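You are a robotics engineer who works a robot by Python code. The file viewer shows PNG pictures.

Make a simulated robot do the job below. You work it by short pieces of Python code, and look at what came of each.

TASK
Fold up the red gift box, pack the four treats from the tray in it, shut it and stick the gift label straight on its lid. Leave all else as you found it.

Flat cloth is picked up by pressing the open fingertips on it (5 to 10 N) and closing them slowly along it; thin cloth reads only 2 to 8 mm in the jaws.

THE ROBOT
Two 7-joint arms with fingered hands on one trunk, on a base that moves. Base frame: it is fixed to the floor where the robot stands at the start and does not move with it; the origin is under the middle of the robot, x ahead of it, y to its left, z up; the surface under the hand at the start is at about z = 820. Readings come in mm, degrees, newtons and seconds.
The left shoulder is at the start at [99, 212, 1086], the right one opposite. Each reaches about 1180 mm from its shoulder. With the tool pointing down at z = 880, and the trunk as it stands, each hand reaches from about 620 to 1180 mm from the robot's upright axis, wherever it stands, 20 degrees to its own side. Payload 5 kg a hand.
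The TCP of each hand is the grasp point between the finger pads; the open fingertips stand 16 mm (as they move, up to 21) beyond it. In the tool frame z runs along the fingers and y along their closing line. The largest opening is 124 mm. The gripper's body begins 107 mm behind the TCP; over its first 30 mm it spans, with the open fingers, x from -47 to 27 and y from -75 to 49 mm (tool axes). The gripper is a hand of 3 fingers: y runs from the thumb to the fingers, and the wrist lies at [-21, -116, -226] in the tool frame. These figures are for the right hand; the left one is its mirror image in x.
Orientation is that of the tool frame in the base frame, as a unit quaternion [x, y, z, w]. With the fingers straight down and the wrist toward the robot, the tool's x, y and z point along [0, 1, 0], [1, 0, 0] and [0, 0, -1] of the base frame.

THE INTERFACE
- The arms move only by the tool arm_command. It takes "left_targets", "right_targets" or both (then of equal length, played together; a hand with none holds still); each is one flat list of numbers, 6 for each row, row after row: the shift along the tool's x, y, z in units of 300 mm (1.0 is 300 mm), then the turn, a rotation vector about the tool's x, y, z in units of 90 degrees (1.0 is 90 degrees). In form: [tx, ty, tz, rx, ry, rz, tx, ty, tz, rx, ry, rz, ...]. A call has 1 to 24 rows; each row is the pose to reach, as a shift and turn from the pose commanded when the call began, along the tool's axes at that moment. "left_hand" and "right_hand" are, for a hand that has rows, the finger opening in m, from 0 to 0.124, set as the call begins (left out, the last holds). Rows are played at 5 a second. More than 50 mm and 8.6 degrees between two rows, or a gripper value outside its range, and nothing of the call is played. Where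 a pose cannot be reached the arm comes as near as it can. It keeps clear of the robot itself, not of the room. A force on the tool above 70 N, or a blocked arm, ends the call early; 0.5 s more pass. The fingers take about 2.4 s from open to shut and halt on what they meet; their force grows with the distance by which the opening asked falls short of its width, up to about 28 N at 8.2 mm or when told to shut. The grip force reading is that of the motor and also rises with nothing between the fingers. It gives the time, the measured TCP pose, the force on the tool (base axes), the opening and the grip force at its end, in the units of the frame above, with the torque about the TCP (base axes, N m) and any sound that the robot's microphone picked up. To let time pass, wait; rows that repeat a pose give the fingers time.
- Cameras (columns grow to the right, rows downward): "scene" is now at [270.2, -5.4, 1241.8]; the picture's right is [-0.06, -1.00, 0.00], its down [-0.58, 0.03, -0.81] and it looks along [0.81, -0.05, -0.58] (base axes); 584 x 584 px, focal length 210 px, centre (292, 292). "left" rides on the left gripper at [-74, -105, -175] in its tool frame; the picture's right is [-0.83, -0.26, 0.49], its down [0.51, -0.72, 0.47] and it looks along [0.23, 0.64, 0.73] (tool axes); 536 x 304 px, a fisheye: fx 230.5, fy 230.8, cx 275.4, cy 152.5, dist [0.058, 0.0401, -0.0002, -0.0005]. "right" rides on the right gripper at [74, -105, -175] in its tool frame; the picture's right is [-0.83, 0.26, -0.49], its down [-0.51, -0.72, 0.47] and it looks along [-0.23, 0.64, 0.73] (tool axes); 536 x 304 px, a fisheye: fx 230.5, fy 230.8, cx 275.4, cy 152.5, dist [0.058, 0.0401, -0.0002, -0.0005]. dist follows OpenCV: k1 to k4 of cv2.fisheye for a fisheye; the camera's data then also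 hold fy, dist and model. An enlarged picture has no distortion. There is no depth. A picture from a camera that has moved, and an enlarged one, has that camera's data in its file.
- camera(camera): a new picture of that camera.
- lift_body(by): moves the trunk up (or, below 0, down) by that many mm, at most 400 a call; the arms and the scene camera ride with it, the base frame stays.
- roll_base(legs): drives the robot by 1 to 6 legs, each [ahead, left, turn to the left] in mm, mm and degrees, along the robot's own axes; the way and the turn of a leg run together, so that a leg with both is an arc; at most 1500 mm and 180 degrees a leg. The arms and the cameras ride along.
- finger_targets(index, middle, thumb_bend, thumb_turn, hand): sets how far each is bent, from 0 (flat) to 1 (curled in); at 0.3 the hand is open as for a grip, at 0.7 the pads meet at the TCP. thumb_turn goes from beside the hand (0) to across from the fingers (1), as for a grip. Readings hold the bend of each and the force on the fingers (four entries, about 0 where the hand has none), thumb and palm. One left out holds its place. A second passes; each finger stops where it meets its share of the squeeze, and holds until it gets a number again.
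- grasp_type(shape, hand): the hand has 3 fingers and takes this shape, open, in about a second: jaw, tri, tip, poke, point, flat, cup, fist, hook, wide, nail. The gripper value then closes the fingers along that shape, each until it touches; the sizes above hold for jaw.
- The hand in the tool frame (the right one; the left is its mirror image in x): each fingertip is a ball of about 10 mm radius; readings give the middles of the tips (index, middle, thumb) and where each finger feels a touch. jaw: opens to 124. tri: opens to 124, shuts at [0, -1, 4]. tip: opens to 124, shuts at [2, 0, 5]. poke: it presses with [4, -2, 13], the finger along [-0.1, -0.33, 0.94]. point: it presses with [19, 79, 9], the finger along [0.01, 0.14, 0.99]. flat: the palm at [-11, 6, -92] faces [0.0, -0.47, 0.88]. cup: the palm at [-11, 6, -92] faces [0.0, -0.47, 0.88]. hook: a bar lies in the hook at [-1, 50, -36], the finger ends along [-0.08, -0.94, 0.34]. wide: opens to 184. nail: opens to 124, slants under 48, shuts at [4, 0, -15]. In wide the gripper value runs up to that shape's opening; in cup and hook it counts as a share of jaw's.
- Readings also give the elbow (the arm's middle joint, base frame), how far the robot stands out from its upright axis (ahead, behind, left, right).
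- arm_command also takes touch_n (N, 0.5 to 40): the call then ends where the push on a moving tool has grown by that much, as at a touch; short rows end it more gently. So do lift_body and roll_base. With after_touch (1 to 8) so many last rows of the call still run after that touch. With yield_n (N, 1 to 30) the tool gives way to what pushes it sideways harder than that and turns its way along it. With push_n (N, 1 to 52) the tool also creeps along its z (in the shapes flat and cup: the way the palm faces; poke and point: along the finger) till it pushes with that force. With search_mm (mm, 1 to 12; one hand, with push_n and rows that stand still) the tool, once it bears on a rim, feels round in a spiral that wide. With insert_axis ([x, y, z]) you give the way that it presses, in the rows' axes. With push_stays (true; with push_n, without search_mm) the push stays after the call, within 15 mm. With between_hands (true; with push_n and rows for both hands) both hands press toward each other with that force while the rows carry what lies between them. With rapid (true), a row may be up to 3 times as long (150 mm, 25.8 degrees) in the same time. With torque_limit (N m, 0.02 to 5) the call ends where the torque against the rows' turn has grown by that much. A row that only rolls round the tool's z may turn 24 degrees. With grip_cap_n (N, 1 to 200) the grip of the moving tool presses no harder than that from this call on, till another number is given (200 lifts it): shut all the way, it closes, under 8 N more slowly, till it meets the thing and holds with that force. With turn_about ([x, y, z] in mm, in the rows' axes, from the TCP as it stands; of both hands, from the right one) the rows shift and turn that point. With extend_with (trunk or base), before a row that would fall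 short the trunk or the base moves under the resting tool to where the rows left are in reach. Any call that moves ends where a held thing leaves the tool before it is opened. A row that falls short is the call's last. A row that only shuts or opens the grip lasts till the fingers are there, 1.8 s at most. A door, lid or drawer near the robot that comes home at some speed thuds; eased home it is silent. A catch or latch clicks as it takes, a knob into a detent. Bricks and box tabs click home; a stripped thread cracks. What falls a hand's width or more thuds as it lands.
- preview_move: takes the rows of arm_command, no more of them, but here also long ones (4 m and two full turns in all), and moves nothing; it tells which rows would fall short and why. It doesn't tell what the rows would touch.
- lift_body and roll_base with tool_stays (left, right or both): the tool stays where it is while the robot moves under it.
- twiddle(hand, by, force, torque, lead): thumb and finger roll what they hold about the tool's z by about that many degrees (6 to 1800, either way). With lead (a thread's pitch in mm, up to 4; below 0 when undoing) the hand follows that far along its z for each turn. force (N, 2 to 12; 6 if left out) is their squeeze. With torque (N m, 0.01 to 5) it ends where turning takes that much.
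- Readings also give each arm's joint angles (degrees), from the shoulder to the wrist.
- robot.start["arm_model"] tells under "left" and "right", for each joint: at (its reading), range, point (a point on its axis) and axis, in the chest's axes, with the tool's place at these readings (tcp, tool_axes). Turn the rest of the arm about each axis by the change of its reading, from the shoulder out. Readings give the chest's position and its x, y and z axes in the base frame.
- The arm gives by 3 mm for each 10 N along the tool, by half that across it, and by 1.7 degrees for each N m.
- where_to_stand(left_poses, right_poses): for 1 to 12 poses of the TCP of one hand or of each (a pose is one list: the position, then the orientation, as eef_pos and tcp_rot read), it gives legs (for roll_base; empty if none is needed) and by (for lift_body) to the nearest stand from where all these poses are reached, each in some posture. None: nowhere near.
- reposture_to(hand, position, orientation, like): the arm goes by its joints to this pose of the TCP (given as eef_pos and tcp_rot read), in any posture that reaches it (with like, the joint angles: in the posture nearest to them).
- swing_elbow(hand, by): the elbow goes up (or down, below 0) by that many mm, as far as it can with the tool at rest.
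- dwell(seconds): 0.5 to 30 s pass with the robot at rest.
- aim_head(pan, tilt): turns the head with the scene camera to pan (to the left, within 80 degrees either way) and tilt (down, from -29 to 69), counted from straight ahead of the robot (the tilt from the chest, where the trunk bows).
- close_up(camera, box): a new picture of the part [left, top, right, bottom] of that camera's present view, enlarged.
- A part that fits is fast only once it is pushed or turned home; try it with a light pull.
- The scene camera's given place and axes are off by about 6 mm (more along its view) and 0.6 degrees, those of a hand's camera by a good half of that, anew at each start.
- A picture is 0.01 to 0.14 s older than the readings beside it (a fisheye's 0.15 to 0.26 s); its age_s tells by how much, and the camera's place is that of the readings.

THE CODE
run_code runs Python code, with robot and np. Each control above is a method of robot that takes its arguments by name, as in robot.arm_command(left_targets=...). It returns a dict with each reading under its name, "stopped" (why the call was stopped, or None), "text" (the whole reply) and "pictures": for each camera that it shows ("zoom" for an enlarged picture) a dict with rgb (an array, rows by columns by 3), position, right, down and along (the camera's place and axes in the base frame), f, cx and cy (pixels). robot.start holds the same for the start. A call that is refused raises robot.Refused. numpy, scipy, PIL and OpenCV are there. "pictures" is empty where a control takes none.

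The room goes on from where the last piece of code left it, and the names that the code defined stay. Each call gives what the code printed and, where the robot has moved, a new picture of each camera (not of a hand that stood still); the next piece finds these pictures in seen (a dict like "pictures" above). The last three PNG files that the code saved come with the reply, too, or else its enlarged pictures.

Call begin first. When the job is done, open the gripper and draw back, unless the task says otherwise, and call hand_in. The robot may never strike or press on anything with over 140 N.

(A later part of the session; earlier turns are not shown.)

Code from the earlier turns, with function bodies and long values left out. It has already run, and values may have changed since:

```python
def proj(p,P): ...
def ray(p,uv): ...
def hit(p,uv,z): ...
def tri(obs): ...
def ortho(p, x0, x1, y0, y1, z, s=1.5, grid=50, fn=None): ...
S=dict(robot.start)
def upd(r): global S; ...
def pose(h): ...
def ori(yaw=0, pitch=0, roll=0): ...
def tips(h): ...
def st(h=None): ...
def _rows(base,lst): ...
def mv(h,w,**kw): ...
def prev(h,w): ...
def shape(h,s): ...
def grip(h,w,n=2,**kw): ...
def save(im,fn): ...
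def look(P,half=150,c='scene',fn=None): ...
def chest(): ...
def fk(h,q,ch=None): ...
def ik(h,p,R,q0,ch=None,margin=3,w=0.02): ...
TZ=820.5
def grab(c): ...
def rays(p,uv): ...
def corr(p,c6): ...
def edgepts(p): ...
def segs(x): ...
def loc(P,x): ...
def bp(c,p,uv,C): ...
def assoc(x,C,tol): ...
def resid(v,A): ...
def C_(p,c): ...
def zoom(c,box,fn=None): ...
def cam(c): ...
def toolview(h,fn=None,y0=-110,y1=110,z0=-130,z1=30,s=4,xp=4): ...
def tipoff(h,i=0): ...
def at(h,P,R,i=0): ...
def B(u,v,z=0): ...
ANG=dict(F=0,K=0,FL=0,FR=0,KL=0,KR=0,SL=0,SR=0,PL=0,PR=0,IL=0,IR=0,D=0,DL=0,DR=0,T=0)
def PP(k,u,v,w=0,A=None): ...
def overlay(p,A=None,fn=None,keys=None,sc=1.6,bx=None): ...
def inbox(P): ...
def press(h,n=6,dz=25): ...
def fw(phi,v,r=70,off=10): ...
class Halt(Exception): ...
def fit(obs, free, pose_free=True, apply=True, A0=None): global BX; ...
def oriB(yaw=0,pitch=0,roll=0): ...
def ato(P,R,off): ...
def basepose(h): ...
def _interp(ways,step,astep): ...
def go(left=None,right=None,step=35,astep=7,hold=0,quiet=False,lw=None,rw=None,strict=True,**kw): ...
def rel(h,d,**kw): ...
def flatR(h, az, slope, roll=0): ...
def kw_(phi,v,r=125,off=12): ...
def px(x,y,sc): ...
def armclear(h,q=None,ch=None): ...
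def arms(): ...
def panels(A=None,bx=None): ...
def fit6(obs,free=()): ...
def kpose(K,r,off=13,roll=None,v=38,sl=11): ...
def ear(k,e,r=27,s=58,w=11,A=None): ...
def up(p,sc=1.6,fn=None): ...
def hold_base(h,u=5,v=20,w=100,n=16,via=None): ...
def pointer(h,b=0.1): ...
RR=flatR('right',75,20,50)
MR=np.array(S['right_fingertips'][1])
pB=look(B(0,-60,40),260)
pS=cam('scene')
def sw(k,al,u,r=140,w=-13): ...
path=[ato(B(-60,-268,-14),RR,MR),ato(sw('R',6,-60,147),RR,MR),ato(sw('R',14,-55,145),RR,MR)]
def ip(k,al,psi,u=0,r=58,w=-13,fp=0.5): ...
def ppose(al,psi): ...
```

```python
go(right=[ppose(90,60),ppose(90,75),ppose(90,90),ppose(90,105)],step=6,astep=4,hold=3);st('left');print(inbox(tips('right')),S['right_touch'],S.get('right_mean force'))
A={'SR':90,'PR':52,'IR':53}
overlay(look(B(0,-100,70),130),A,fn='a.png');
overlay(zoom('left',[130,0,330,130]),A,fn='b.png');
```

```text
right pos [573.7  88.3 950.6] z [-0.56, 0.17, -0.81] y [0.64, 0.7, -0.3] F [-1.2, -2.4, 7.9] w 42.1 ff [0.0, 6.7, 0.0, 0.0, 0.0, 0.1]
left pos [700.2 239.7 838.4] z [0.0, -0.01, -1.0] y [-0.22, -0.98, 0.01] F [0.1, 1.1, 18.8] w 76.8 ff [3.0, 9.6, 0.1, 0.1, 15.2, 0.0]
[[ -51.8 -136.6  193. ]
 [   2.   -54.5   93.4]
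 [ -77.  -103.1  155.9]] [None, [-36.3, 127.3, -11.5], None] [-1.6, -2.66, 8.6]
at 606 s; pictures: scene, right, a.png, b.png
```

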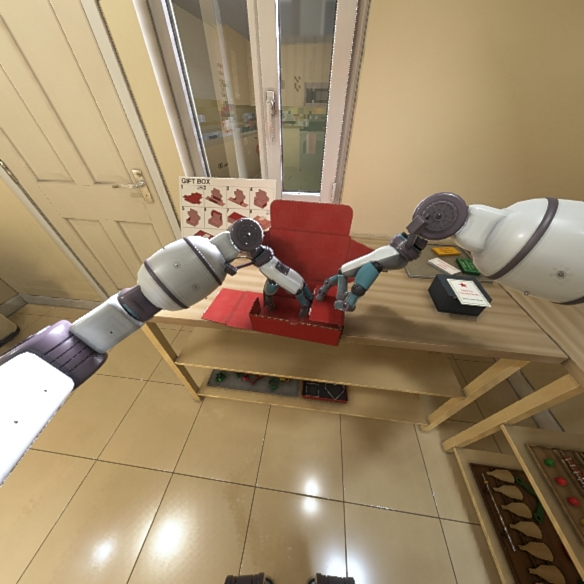

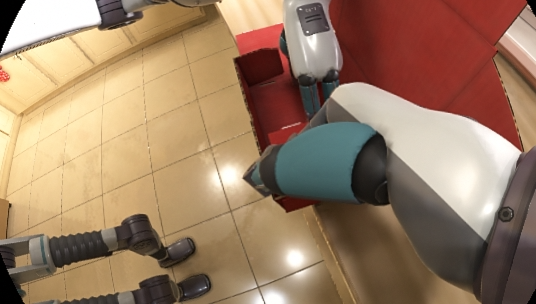

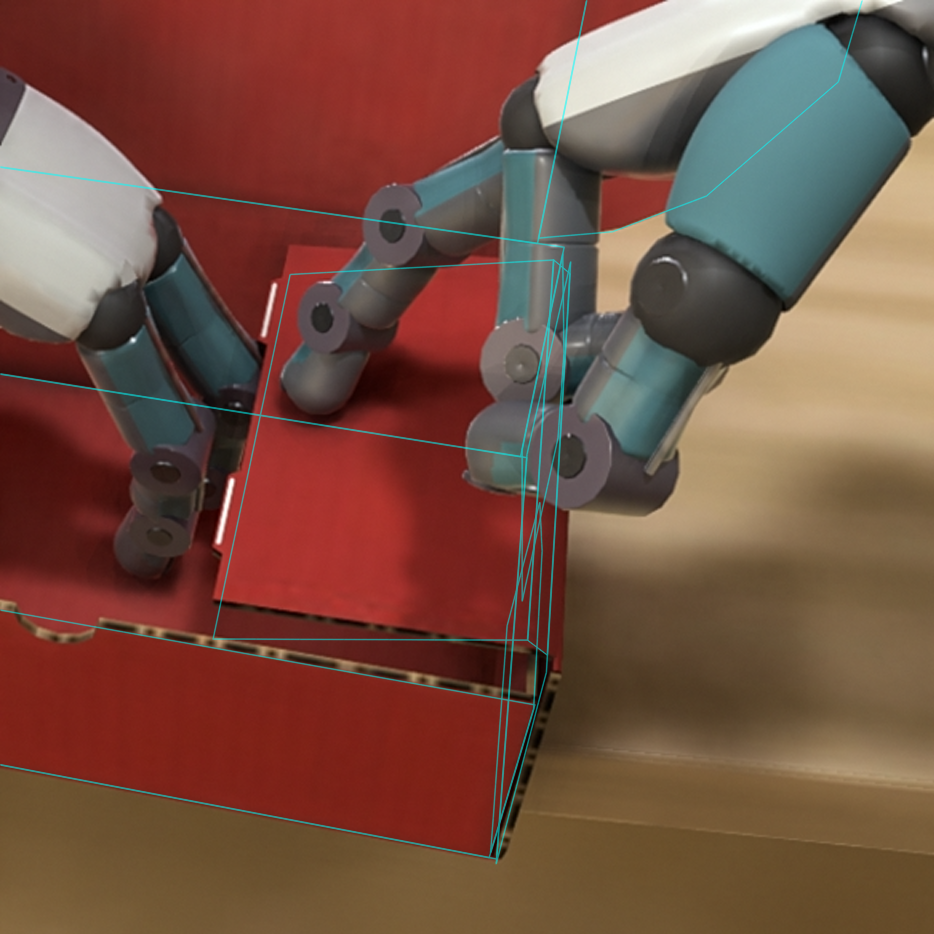

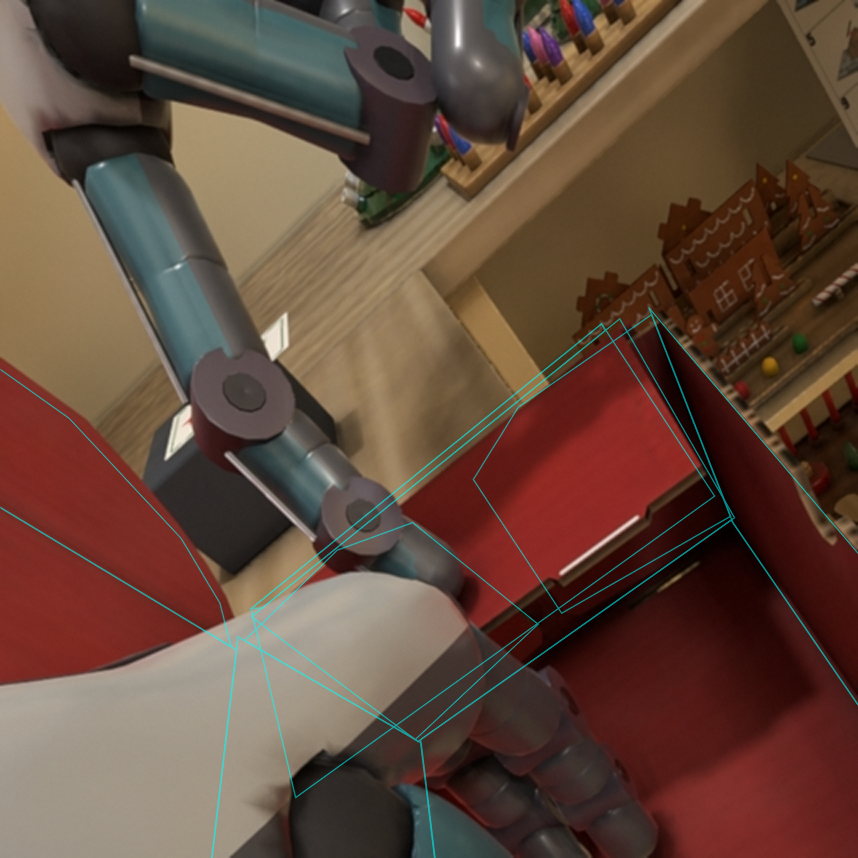

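```python
go(right=[ppose(90,85),ppose(90,60),ppose(90,35),ppose(80,30),ppose(62,35)],step=9,astep=6,quiet=True)
go(right=[ato(B(0,-260,170),flatR('right',90,30,20),MR)],quiet=True)
go(left=[(pose('left')[0]+[0,0,25],oriB(-90,1.5))],quiet=True,step=10)
go(left=[(B(5,55,38),oriB(-90,1.5))],lw=46,hold=4,quiet=True)
press('left',18);print(inbox(tips('left')))
shape('right','jaw');grip('right',62,n=4);print(S['right_fingertips'])
pB=look(B(0,-100,70),200);overlay(pB,{'SR':55,'PR':25,'IR':25},fn='a.png');
```

```text
OFF left 8.9 1.3
left pos [700.2 255.  839.6] z [-0.0, -0.0, -1.0] y [-0.21, -0.98, 0.0] F [0.0, -0.5, 18.1] w 46.5 ff [0.7, 0.1, 0.0, 0.0, 17.0, 0.0]
tip in box frame [-3.5 23.5 14.3]
[[-3.5 23.5 14.3]
 [20.5 22.9 15.2]
 [ 4.3 89.  15.1]]
[[8.0, 40.9, 4.7], [-15.9, 41.1, 5.2], [-0.5, -40.3, 3.7]]
at 622 s; pictures: scene, right, left, a.png
```

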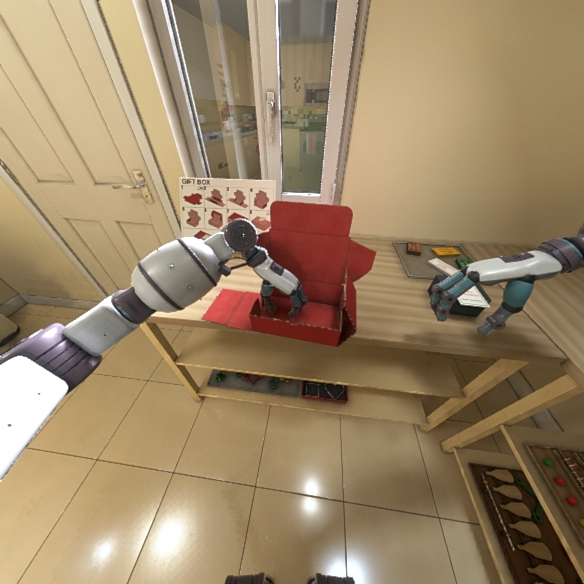

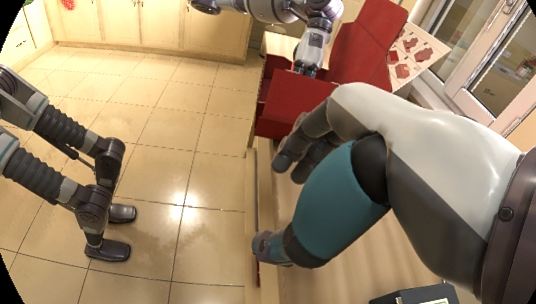

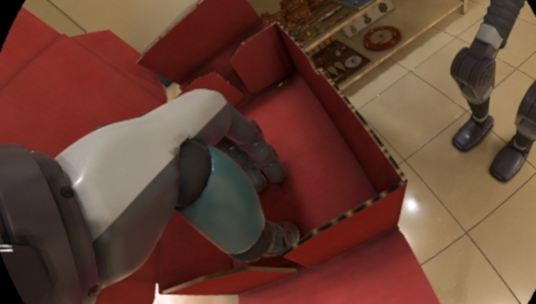

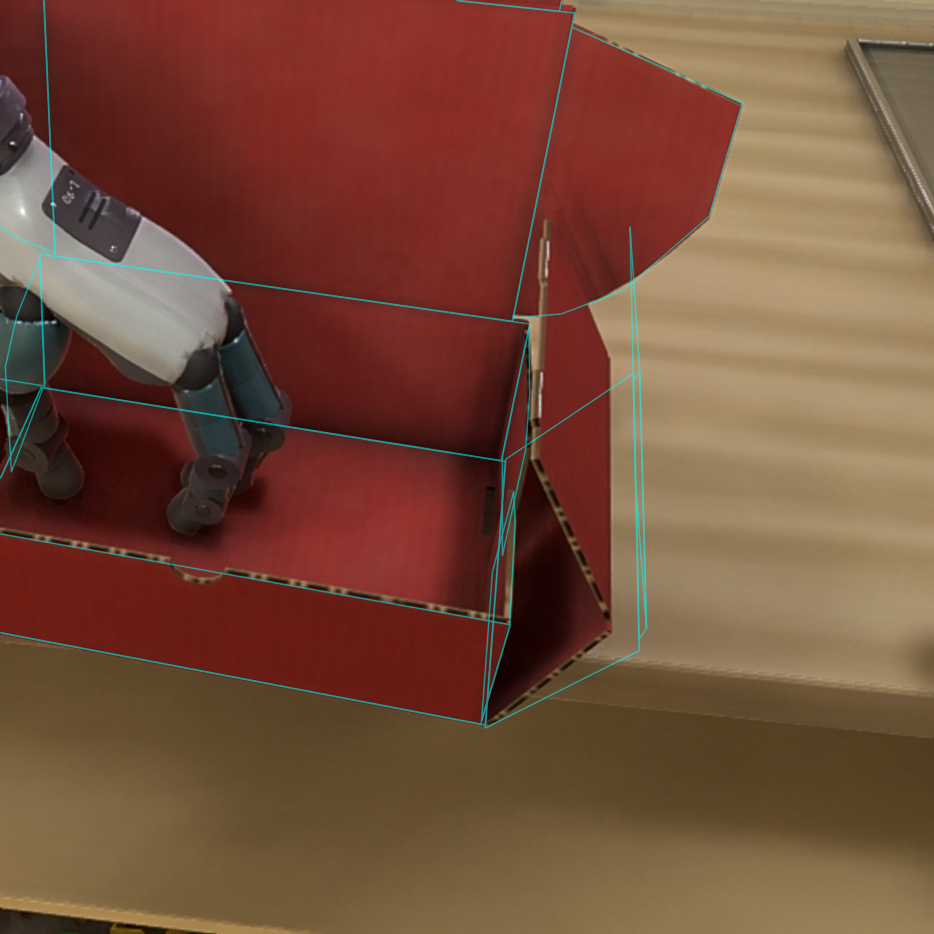

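```python
def jawpose(k,Pf,pitch,gap,u=0):
    # Pf: world point of the fingertips' middles; the thumb lies gap behind
    R=oriB(90 if k=='R' else -90,pitch)
    off=np.array([-3.5 if k=='R' else 3.5,gap/2+0.5,4.8])
    return (np.array(Pf)-R.apply(off),R)
def sz(k,P):
    q=inbox(P);return np.array([abs(q[1])-121,q[2]])
G=81.5
def jp(k,al,psi,pitch,gap,r=55,u=0): return jawpose(k,ip(k,al,psi,u,r,-12.5),pitch,gap)
p0_=jp('R',55,45,30,G)
go(right=[(p0_[0]+[0,-40,20],p0_[1]),p0_],step=20,hold=1,quiet=True);arms()
go(right=[jp('R',68,55,30,G),jp('R',80,58,30,G),jp('R',90,62,28,G),jp('R',90,77,26,G),jp('R',90,92,24,G)],step=6,hold=3);st('left')
print([sz('R',t) for t in tips('right')],S['right_touch'])
A={'SR':90,'PR':46,'IR':46}
overlay(look(B(0,-110,70),130),A,fn='a.png');
```

```text
left q [88.1, 33.1, -55.5, 95.3, 91.8, -81.7, -50.4] elbow [446.3, 673.8, 959.9] clear table/disp (128, 579)
right q [87.1, 74.2, -62.2, 111.3, 138.7, -46.0, -69.0] elbow [228.6, -442.3, 1098.2] clear table/disp (193, 142)
right pos [659.3 105.7 908.4] z [0.08, 0.4, -0.91] y [0.19, 0.89, 0.41] F [0.2, -0.3, 1.6] w 61.8 ff [0.0, 1.3, 0.0, 0.0, 0.0, 0.0]
left pos [700.1 254.6 839.7] z [-0.0, -0.0, -1.0] y [-0.21, -0.98, 0.0] F [0.3, -2.0, 19.6] w 46.5 ff [0.7, 0.0, 0.1, 0.0, 18.1, 0.0]
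[array([-60.4,  99.7]), array([-61. , 100.6]), array([13.2, 68. ])] [None, [-16.2, 39.6, 15.0], None]
at 631 s; pictures: scene, right, a.png
```

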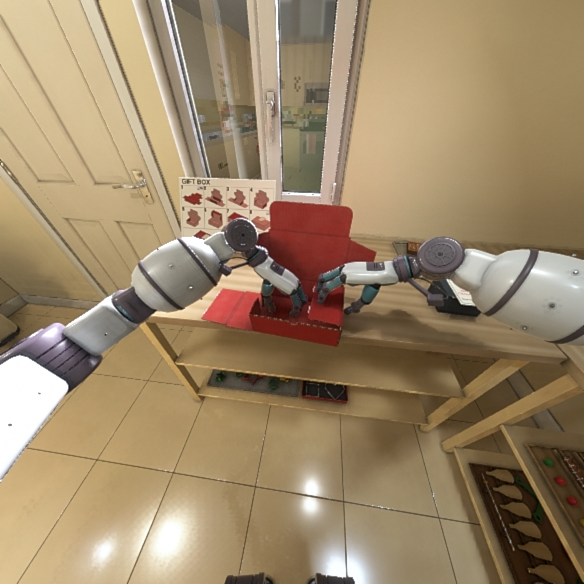

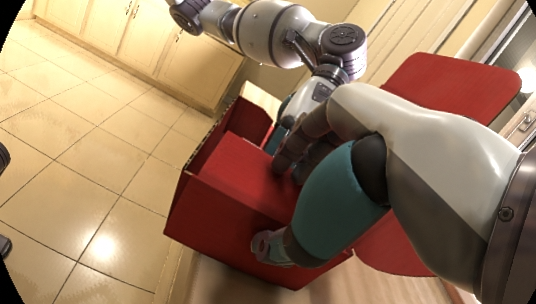

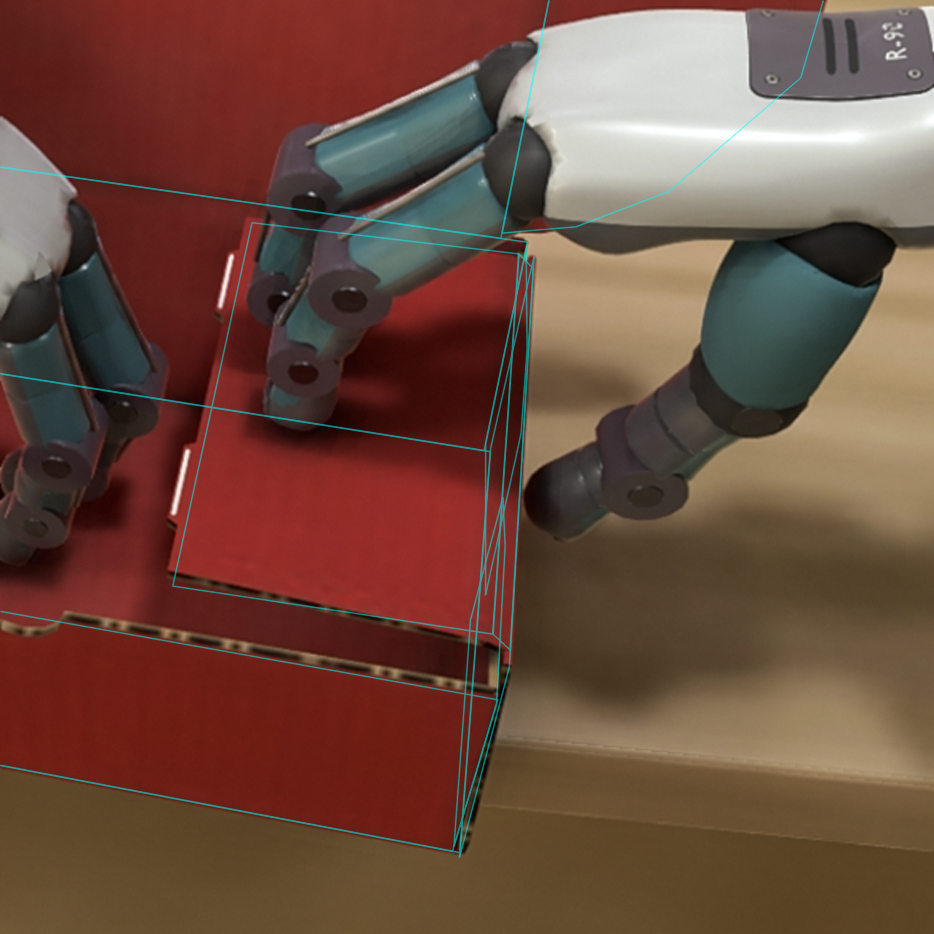

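```python
def roll_step(k,psi,pitch,r=55,ts=12.5,u=0,hold=2,step=4):
    h='right' if k=='R' else 'left'
    Pf=ip(k,90,psi,u,r,-12.5);s=sz(k,Pf)[0];gap=(ts-s)/np.cos(np.radians(pitch))
    w=gap-19.5
    mv(h,jawpose(k,Pf,pitch,gap),step=step,astep=3,hold=hold,quiet=True,**{('rw' if k=='R' else 'lw'):w})
    print(psi,'w',round(w,1),S[h+'_gripper_width'],'tips',[sz(k,t) for t in tips(h)],'ff',S[h+'_finger forces'],'F',S.get(h+'_mean force'))
for psi,pt in ((108,18),(124,12),(138,7),(150,4)):
    roll_step('R',psi,pt)
st('left')
A={'SR':90,'PR':75,'IR':75}
overlay(look(B(0,-100,50),120),A,fn='a.png');
overlay(zoom('left',[170,0,350,150]),A,fn='b.png');
```

```text
108 w 58.7 58.9 tips [array([-61.7,  82.7]), array([-62.3,  83.9]), array([14.1, 59.4])] ff [0.0, 1.5, 0.0, 0.1, 0.0, 0.0] F [-0.26, -0.39, 1.86]
124 w 53.4 49.9 tips [array([-57.4,  68.8]), array([-59.2,  69.2]), array([ 9.8, 55.2])] ff [0.5, 1.9, 0.1, 0.0, 2.4, 0.0] F [0.7, -1.31, 3.45]
138 w 46.1 44.2 tips [array([-50.2,  54.4]), array([-50.9,  54.5]), array([11.6, 48.5])] ff [1.5, 1.0, 0.1, 0.1, 3.7, 0.0] F [0.44, -1.77, 4.1]
150 w 38.2 37.5 tips [array([-43. ,  47.7]), array([-44.2,  47.8]), array([11.1, 45.3])] ff [1.4, 0.4, 0.0, 0.1, 3.5, 0.0] F [-1.32, -5.35, 5.57]
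left pos [700.2 254.9 839.8] z [-0.0, -0.0, -1.0] y [-0.21, -0.98, 0.0] F [1.0, -0.6, 19.3] w 46.8 ff [0.0, 0.1, 0.1, 0.0, 18.7, 0.1]
at 637 s; pictures: scene, right, a.png, b.png
```

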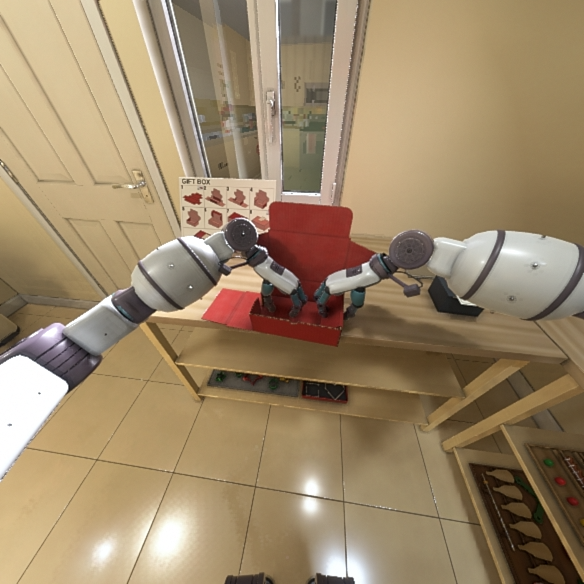

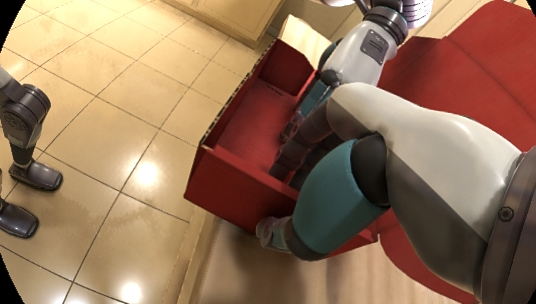

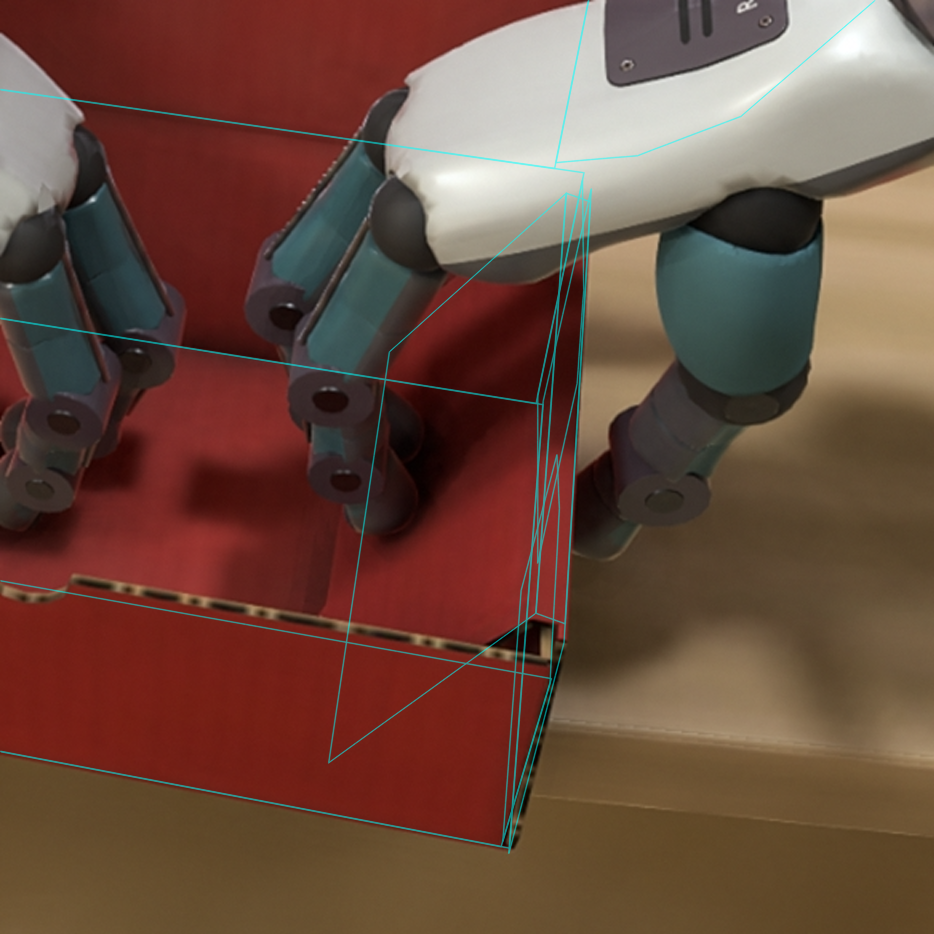

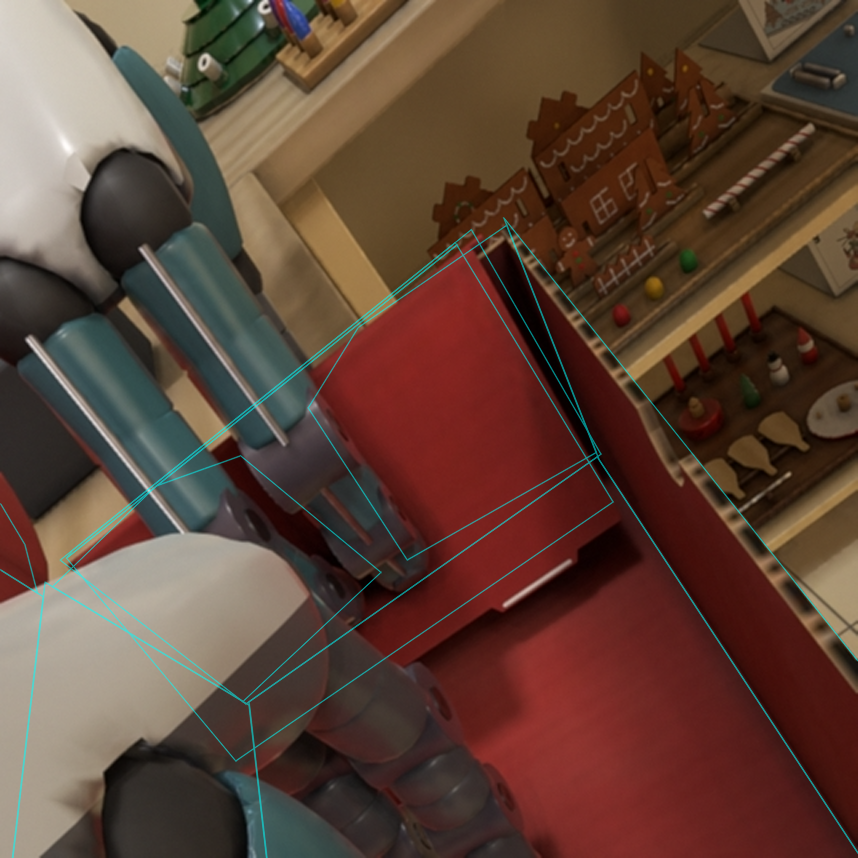

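```python
for psi,pt in ((160,2),(169,0),(176,0),(181,0)):
    roll_step('R',psi,pt,r=52,ts=12,hold=3)
st('left');print(S['text'][-300:])
A={'SR':90,'PR':90,'IR':90}
overlay(look(B(0,-100,50),120),A,fn='a.png');
zoom('left',[190,20,350,170],'b.png');
```

```text
160 w 29.0 28.5 tips [array([-35. ,  42.5]), array([-36.4,  43.7]), array([11.2, 42.7])] ff [0.7, 0.6, 0.0, 0.1, 2.3, 0.0] F [-1.71, -5.81, 1.83]
169 w 21.7 24.3 tips [array([-26.9,  37.9]), array([-27.1,  37.8]), array([11. , 38.9])] ff [3.5, 1.7, 0.0, 0.1, 8.3, 0.0] F [-1.74, -3.48, 4.8]
176 w 15.6 23.1 tips [array([-26.2,  37.7]), array([-26.8,  38.8]), array([10.3, 38.8])] ff [12.1, 5.9, 0.0, 0.0, 16.6, 0.1] F [-1.42, -0.21, 9.68]
  OFF right 6.3 0.8
181 w 11.1 23.8 tips [array([-24.4,  39.9]), array([-24.8,  40.6]), array([10.8, 41.4])] ff [13.7, 7.3, 0.1, 0.1, 15.2, 0.0] F [0.19, 4.5, 10.09]
left pos [700.6 254.9 839.3] z [0.0, -0.0, -1.0] y [-0.21, -0.98, 0.0] F [1.1, 0.6, 17.7] w 44.5 ff [0.1, 0.1, 0.1, 0.0, 18.1, 0.0]
: [170.0, -160.0]
trunk travel left (down, up): [-366.0, 198.0]
robot x, y, heading: [4.8, 223.3, 0.3]
stands out: [805.0, 283.0, 544.0, 676.0]
chest position: [67.9, 222.3, 1180.6]
chest axes: [[0.8508, 0.0022, -0.5255], [-0.0029, 1.0, -0.0005], [0.5255, 0.0019, 0.8508]]
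head pan, tilt: [0.0, 42.0]
at 643 s; pictures: scene, right, a.png, b.png
```

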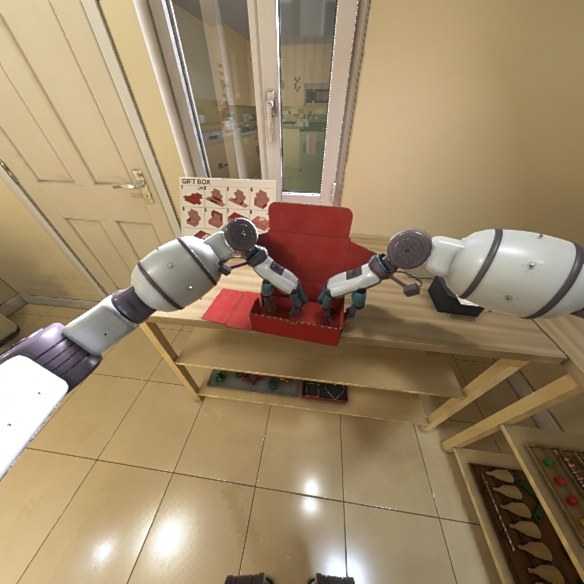

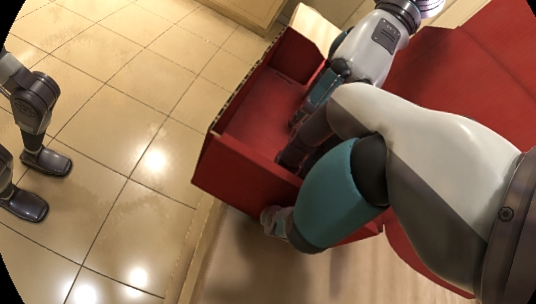

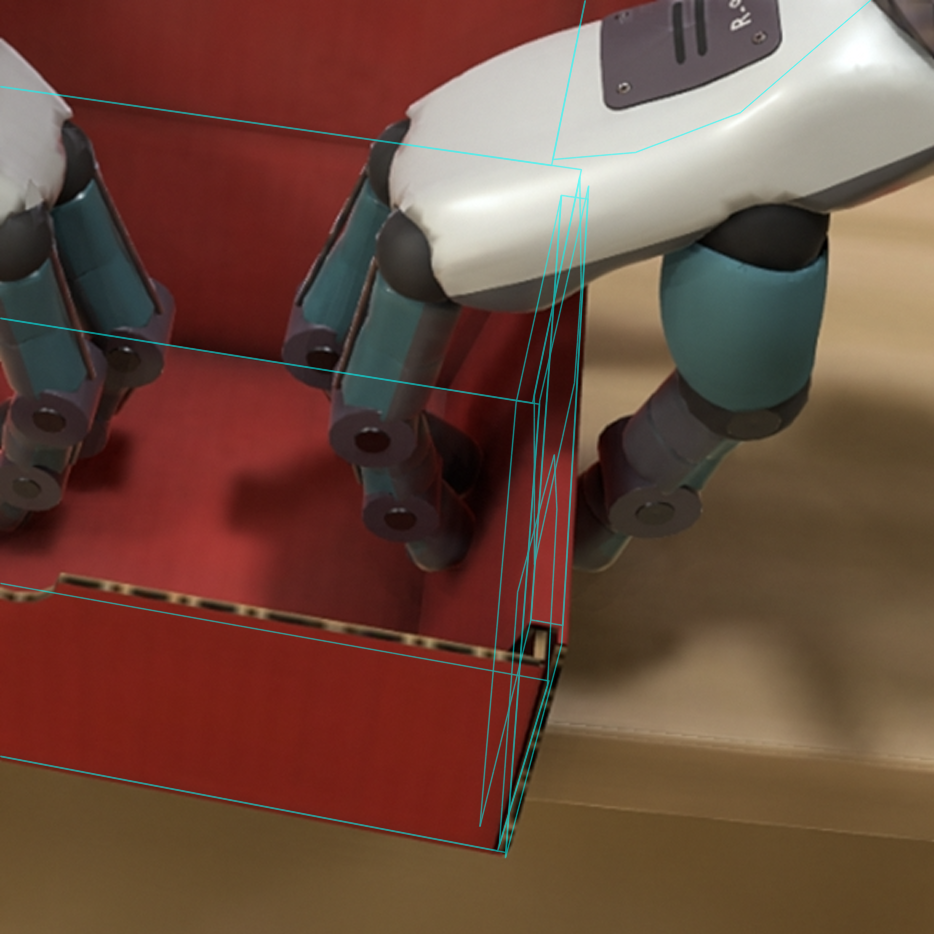

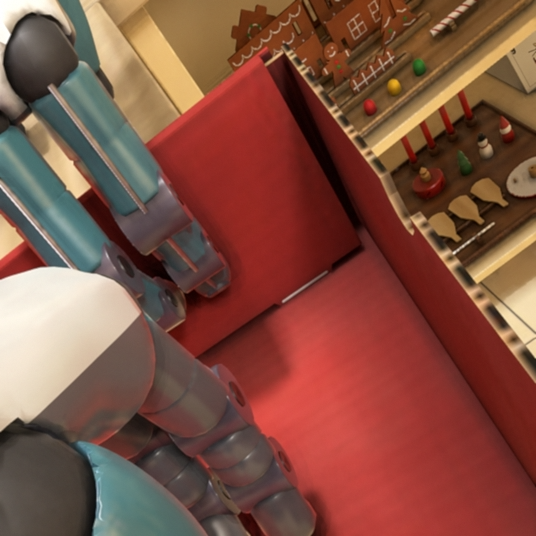

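```python
def spose(k,smid,z,u=0,pitch=0):
    sg=1 if k=='L' else -1
    R=oriB(90 if k=='R' else -90,pitch)
    return (B(u,sg*(121+smid),z)-R.apply([-3.5 if k=='R' else 3.5,0,4.3]),R)
def rep(k):
    h='right' if k=='R' else 'left'
    print('w',S[h+'_gripper_width'],'tips',[sz(k,t) for t in tips(h)],'ff',S[h+'_finger forces'],'F',S.get(h+'_mean force'))
go(right=[spose('R',-9,38)],rw=29,step=3,hold=4,quiet=True);rep('R')
go(right=[spose('R',-12,28),spose('R',-13,18)],rw=32,step=3,hold=3,quiet=True);rep('R')
for w in (26,20,14):
    go(right=[spose('R',12-(w+19.5)/2,18.5)],rw=w,step=3,hold=4,quiet=True,grip_cap_n=200);rep('R')
zoom('left',[190,20,350,170],'b.png');
```

```text
w 30.6 tips [array([-31.9,  36.3]), array([-32.1,  36.8]), array([11. , 37.7])] ff [0.6, 0.8, 0.1, 0.0, 3.2, 0.0] F [-1.03, -1.32, 0.17]
w 30.6 tips [array([-35.8,  17.8]), array([-34.2,  20.8]), array([10.2, 21.4])] ff [0.7, 1.3, 0.0, 0.0, 8.4, 0.0] F [-0.85, -6.52, 5.91]
w 27.1 tips [array([-32.8,  19.6]), array([-35.1,  19.2]), array([11.1, 20.9])] ff [0.8, 0.1, 0.1, 0.1, 2.4, 0.0] F [-1.31, -4.63, 3.62]
w 23.3 tips [array([-24. ,  19.2]), array([-28.2,  17.4]), array([ 9.9, 20.7])] ff [0.6, 0.1, 0.0, 0.0, 5.4, 0.0] F [-0.51, -6.16, 0.3]
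w 16.6 tips [array([-19.1,  18.9]), array([-21.5,  19.4]), array([ 8.7, 21.7])] ff [1.5, 0.0, 0.0, 0.0, 6.5, 0.1] F [-1.22, -6.36, -0.04]
at 652 s; pictures: scene, right, b.png
```

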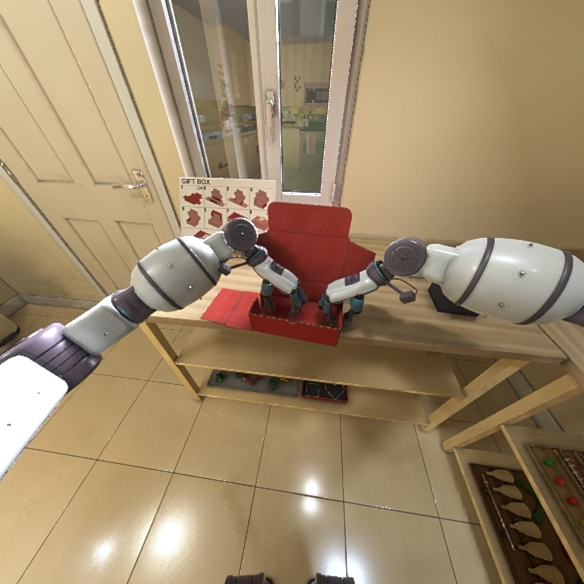

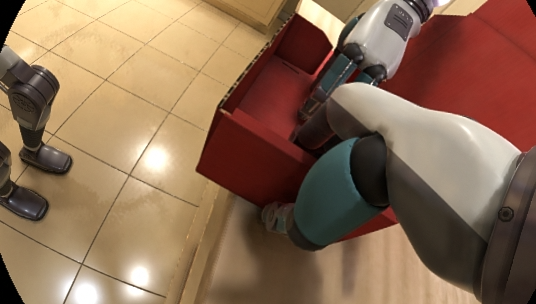

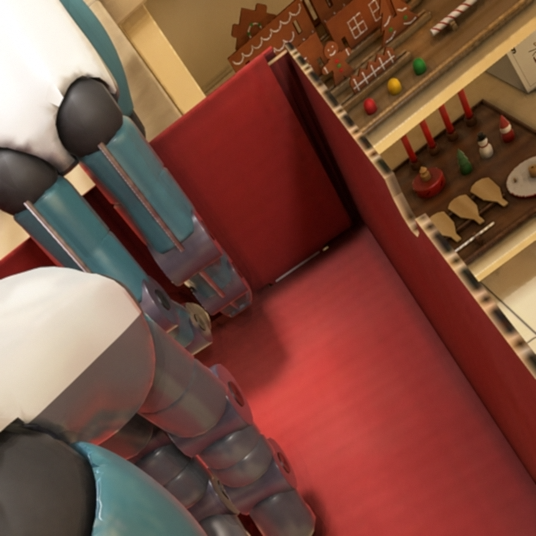

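```python
for w in (9,4):
    r=go(right=[spose('R',-3.5,19)],rw=w,step=3,hold=5,quiet=True);rep('R')
print([l for l in r['text'].split('\n') if not l.startswith(('left_','right_'))])
zoom('left',[190,20,350,170],'b.png');
```

```text
w 13.5 tips [array([-16.9,  18.9]), array([-17.6,  21.3]), array([ 9.7, 20.6])] ff [4.9, 0.5, 0.0, 0.1, 9.0, 0.0] F [-0.41, -3.56, 0.18]
w 10.5 tips [array([-14.5,  19. ]), array([-16.7,  19.7]), array([ 8.9, 20.7])] ff [11.6, 3.8, 0.0, 0.0, 18.9, 0.0] F [-0.71, -3.66, 0.3]
['time: 654.9', "right joints allow a turn about the tool's z of: [170.0, -160.0]", 'trunk travel left (down, up): [-366.0, 198.0]', 'robot x, y, heading: [4.8, 223.3, 0.3]', 'stands out: [805.0, 282.0, 544.0, 676.0]', 'chest position: [68.6, 221.9, 1181.8]', 'chest axes: [[0.8505, 0.0026, -0.526], [-0.0029, 1.0, 0.0002], [0.526, 0.0013, 0.8505]]', 'head pan, tilt: [0.0, 42.0]']
at 655 s; pictures: scene, right, b.png
```

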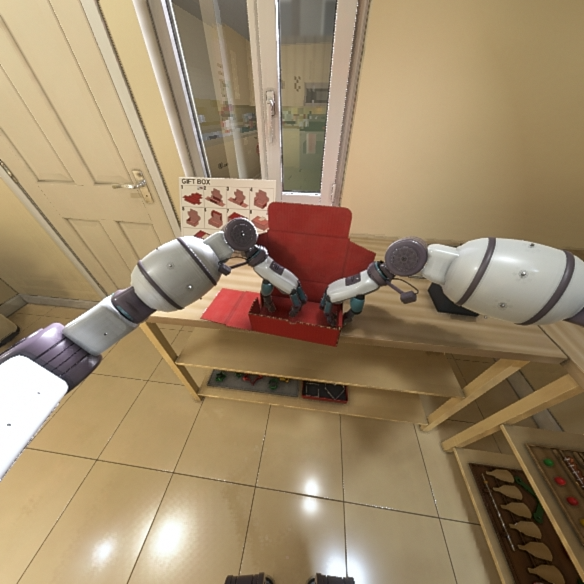

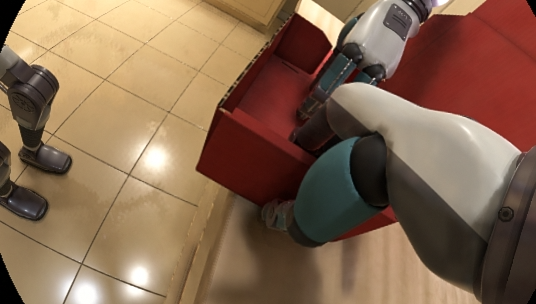

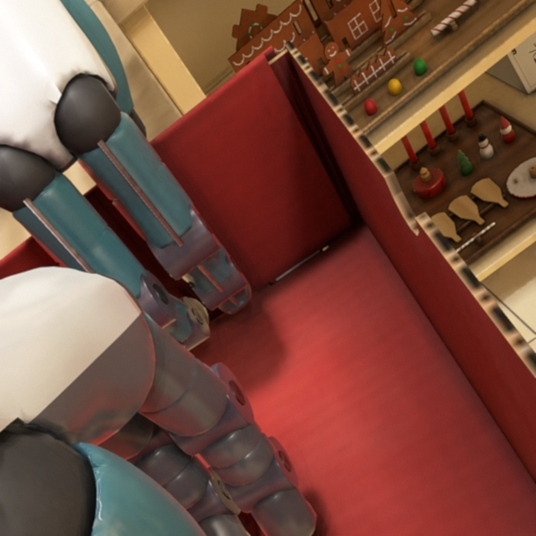

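```python
zoom('left',[255,70,315,120],'a.png')
r=go(right=[spose('R',-3.5,15)],step=1,hold=4,quiet=True);rep('R')
print([l for l in r['text'].split('\n') if not l.startswith(('left_','right_'))][:3], [k for k in r.keys() if not k.startswith(('left_','right_'))])
zoom('left',[255,70,315,120],'b.png');
```

```text
w 10.6 tips [array([-14.6,  18.6]), array([-14.9,  19.8]), array([ 8.7, 20.3])] ff [11.0, 4.2, 0.0, 0.1, 19.9, 0.0] F [-0.36, -4.86, 6.38]
['time: 656.8', "right joints allow a turn about the tool's z of: [170.0, -160.0]", 'trunk travel left (down, up): [-366.0, 198.0]'] ['stopped', 'text', 'time', "right joints allow a turn about the tool's z of", 'trunk travel left (down, up)', 'robot x, y, heading', 'stands out', 'chest position', 'chest axes', 'head pan, tilt', 'pictures']
at 657 s; pictures: scene, a.png, b.png
```

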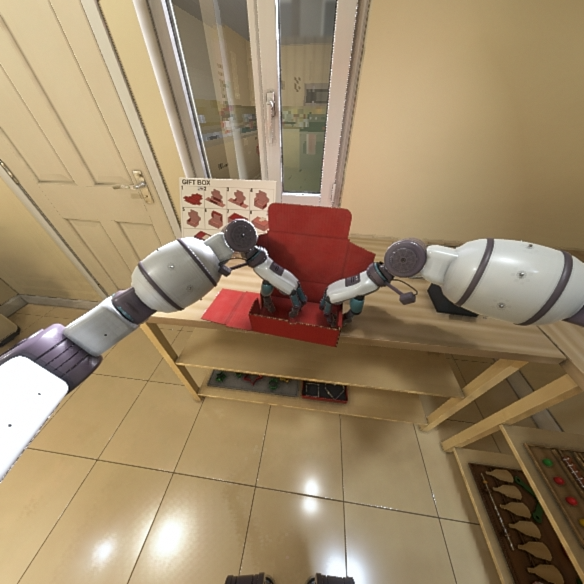

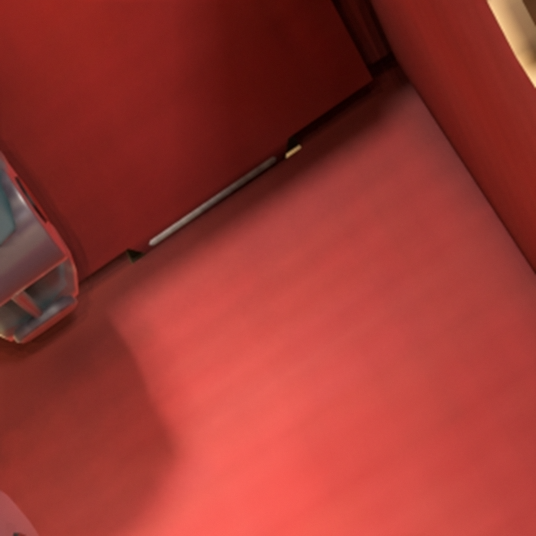

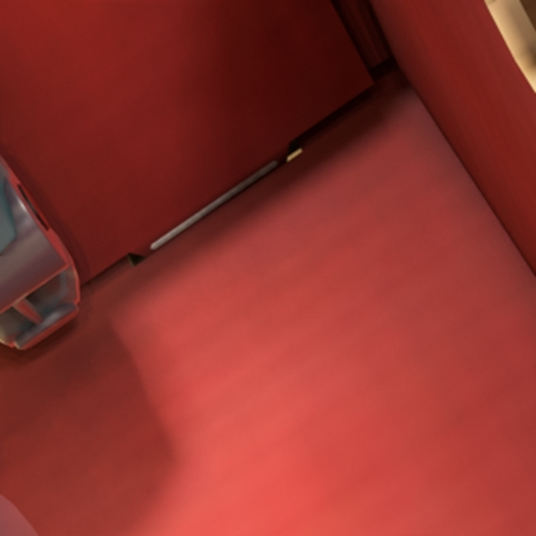

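```python
r=go(right=[spose('R',-3.5,19.5)],step=2,hold=1,quiet=True)
r=go(right=[spose('R',-4,19.5)],rw=24,step=1,hold=5,quiet=True);rep('R')
zoom('left',[255,70,315,120],'a.png')
overlay(look(B(0,-100,50),120),A,fn='b.png');
```

```text
w 22.8 tips [array([-26.6,  18. ]), array([-26.3,  19.3]), array([17.5, 19.7])] ff [0.0, 0.0, 0.0, 0.0, 0.0, 0.0] F [-0.05, -0.14, 0.17]
at 660 s; pictures: scene, right, a.png, b.png
```

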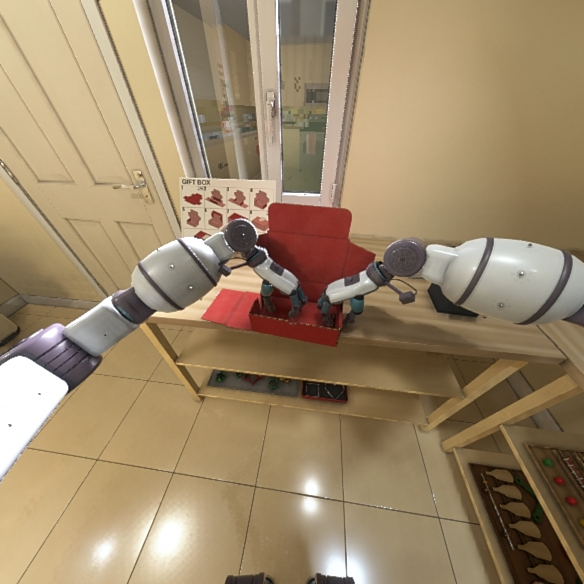

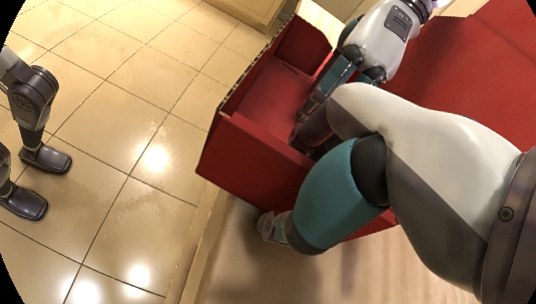

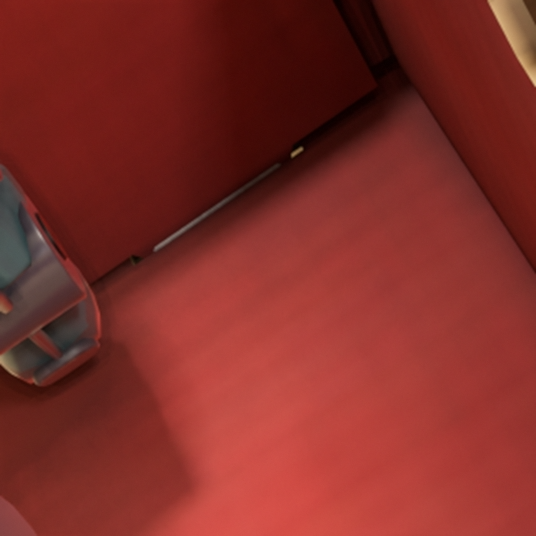

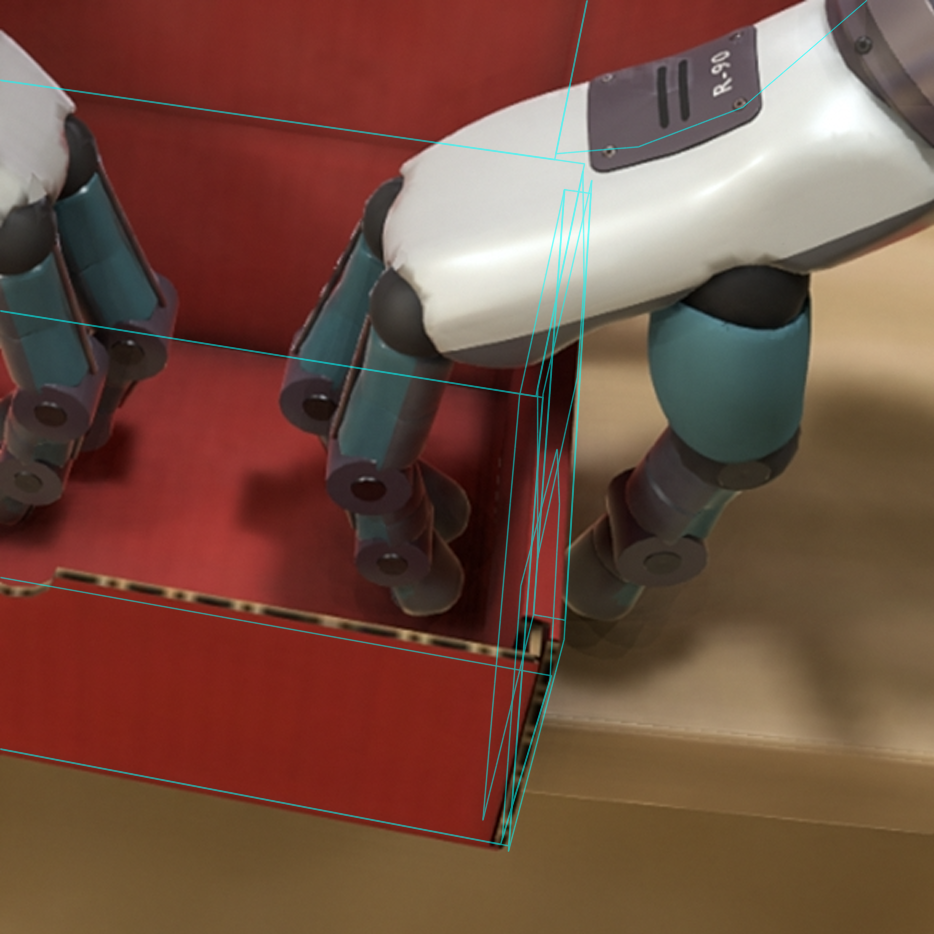

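```python
print([k for k in S if k not in robot.start])
ANG.update(SR=90,PR=90,IR=90,KR=90,FR=90,F=86,K=86)
go(right=[spose('R',-4,130)],rw=40,step=15,quiet=True)
go(left=[(pose('left')[0]+[0,0,130],oriB(-90))],quiet=True)
go(left=[(B(-100,290,210),oriB(-75))],right=[(B(-70,-250,200),oriB(70))],quiet=True)
pB=look(B(0,40,50),260);up(pB,fn='a.png');
zoom('right',[100,0,340,200],'b.png');
```

```text
['left_mean force', 'right_mean force', "right joints allow a turn about the tool's z of", 'right hand out of reach, approached as far as the arm can', 'stopped in row 15 (right hand)', "left joints allow a turn about the tool's z of", 'stopped in row 11 (right hand)', 'right_touch', 'stopped in row 12 (right hand)', 'stopped in row 10 (right hand)', 'stopped in row 9 (left hand)', 'stopped in row 8 (right hand)', 'left_touch', 'right_still pressing with', 'left hand out of reach, approached as far as the arm can', 'stopped in row 9 (right hand)', 'stopped in row 3 (right hand)', 'stopped in row 7 (right hand)', 'stopped in row 7 (left hand)', 'left_still pressing with', 'stopped in row 10 (left hand)']
  OFF left 9.1 0.6
at 666 s; pictures: scene, right, left, a.png, b.png
```

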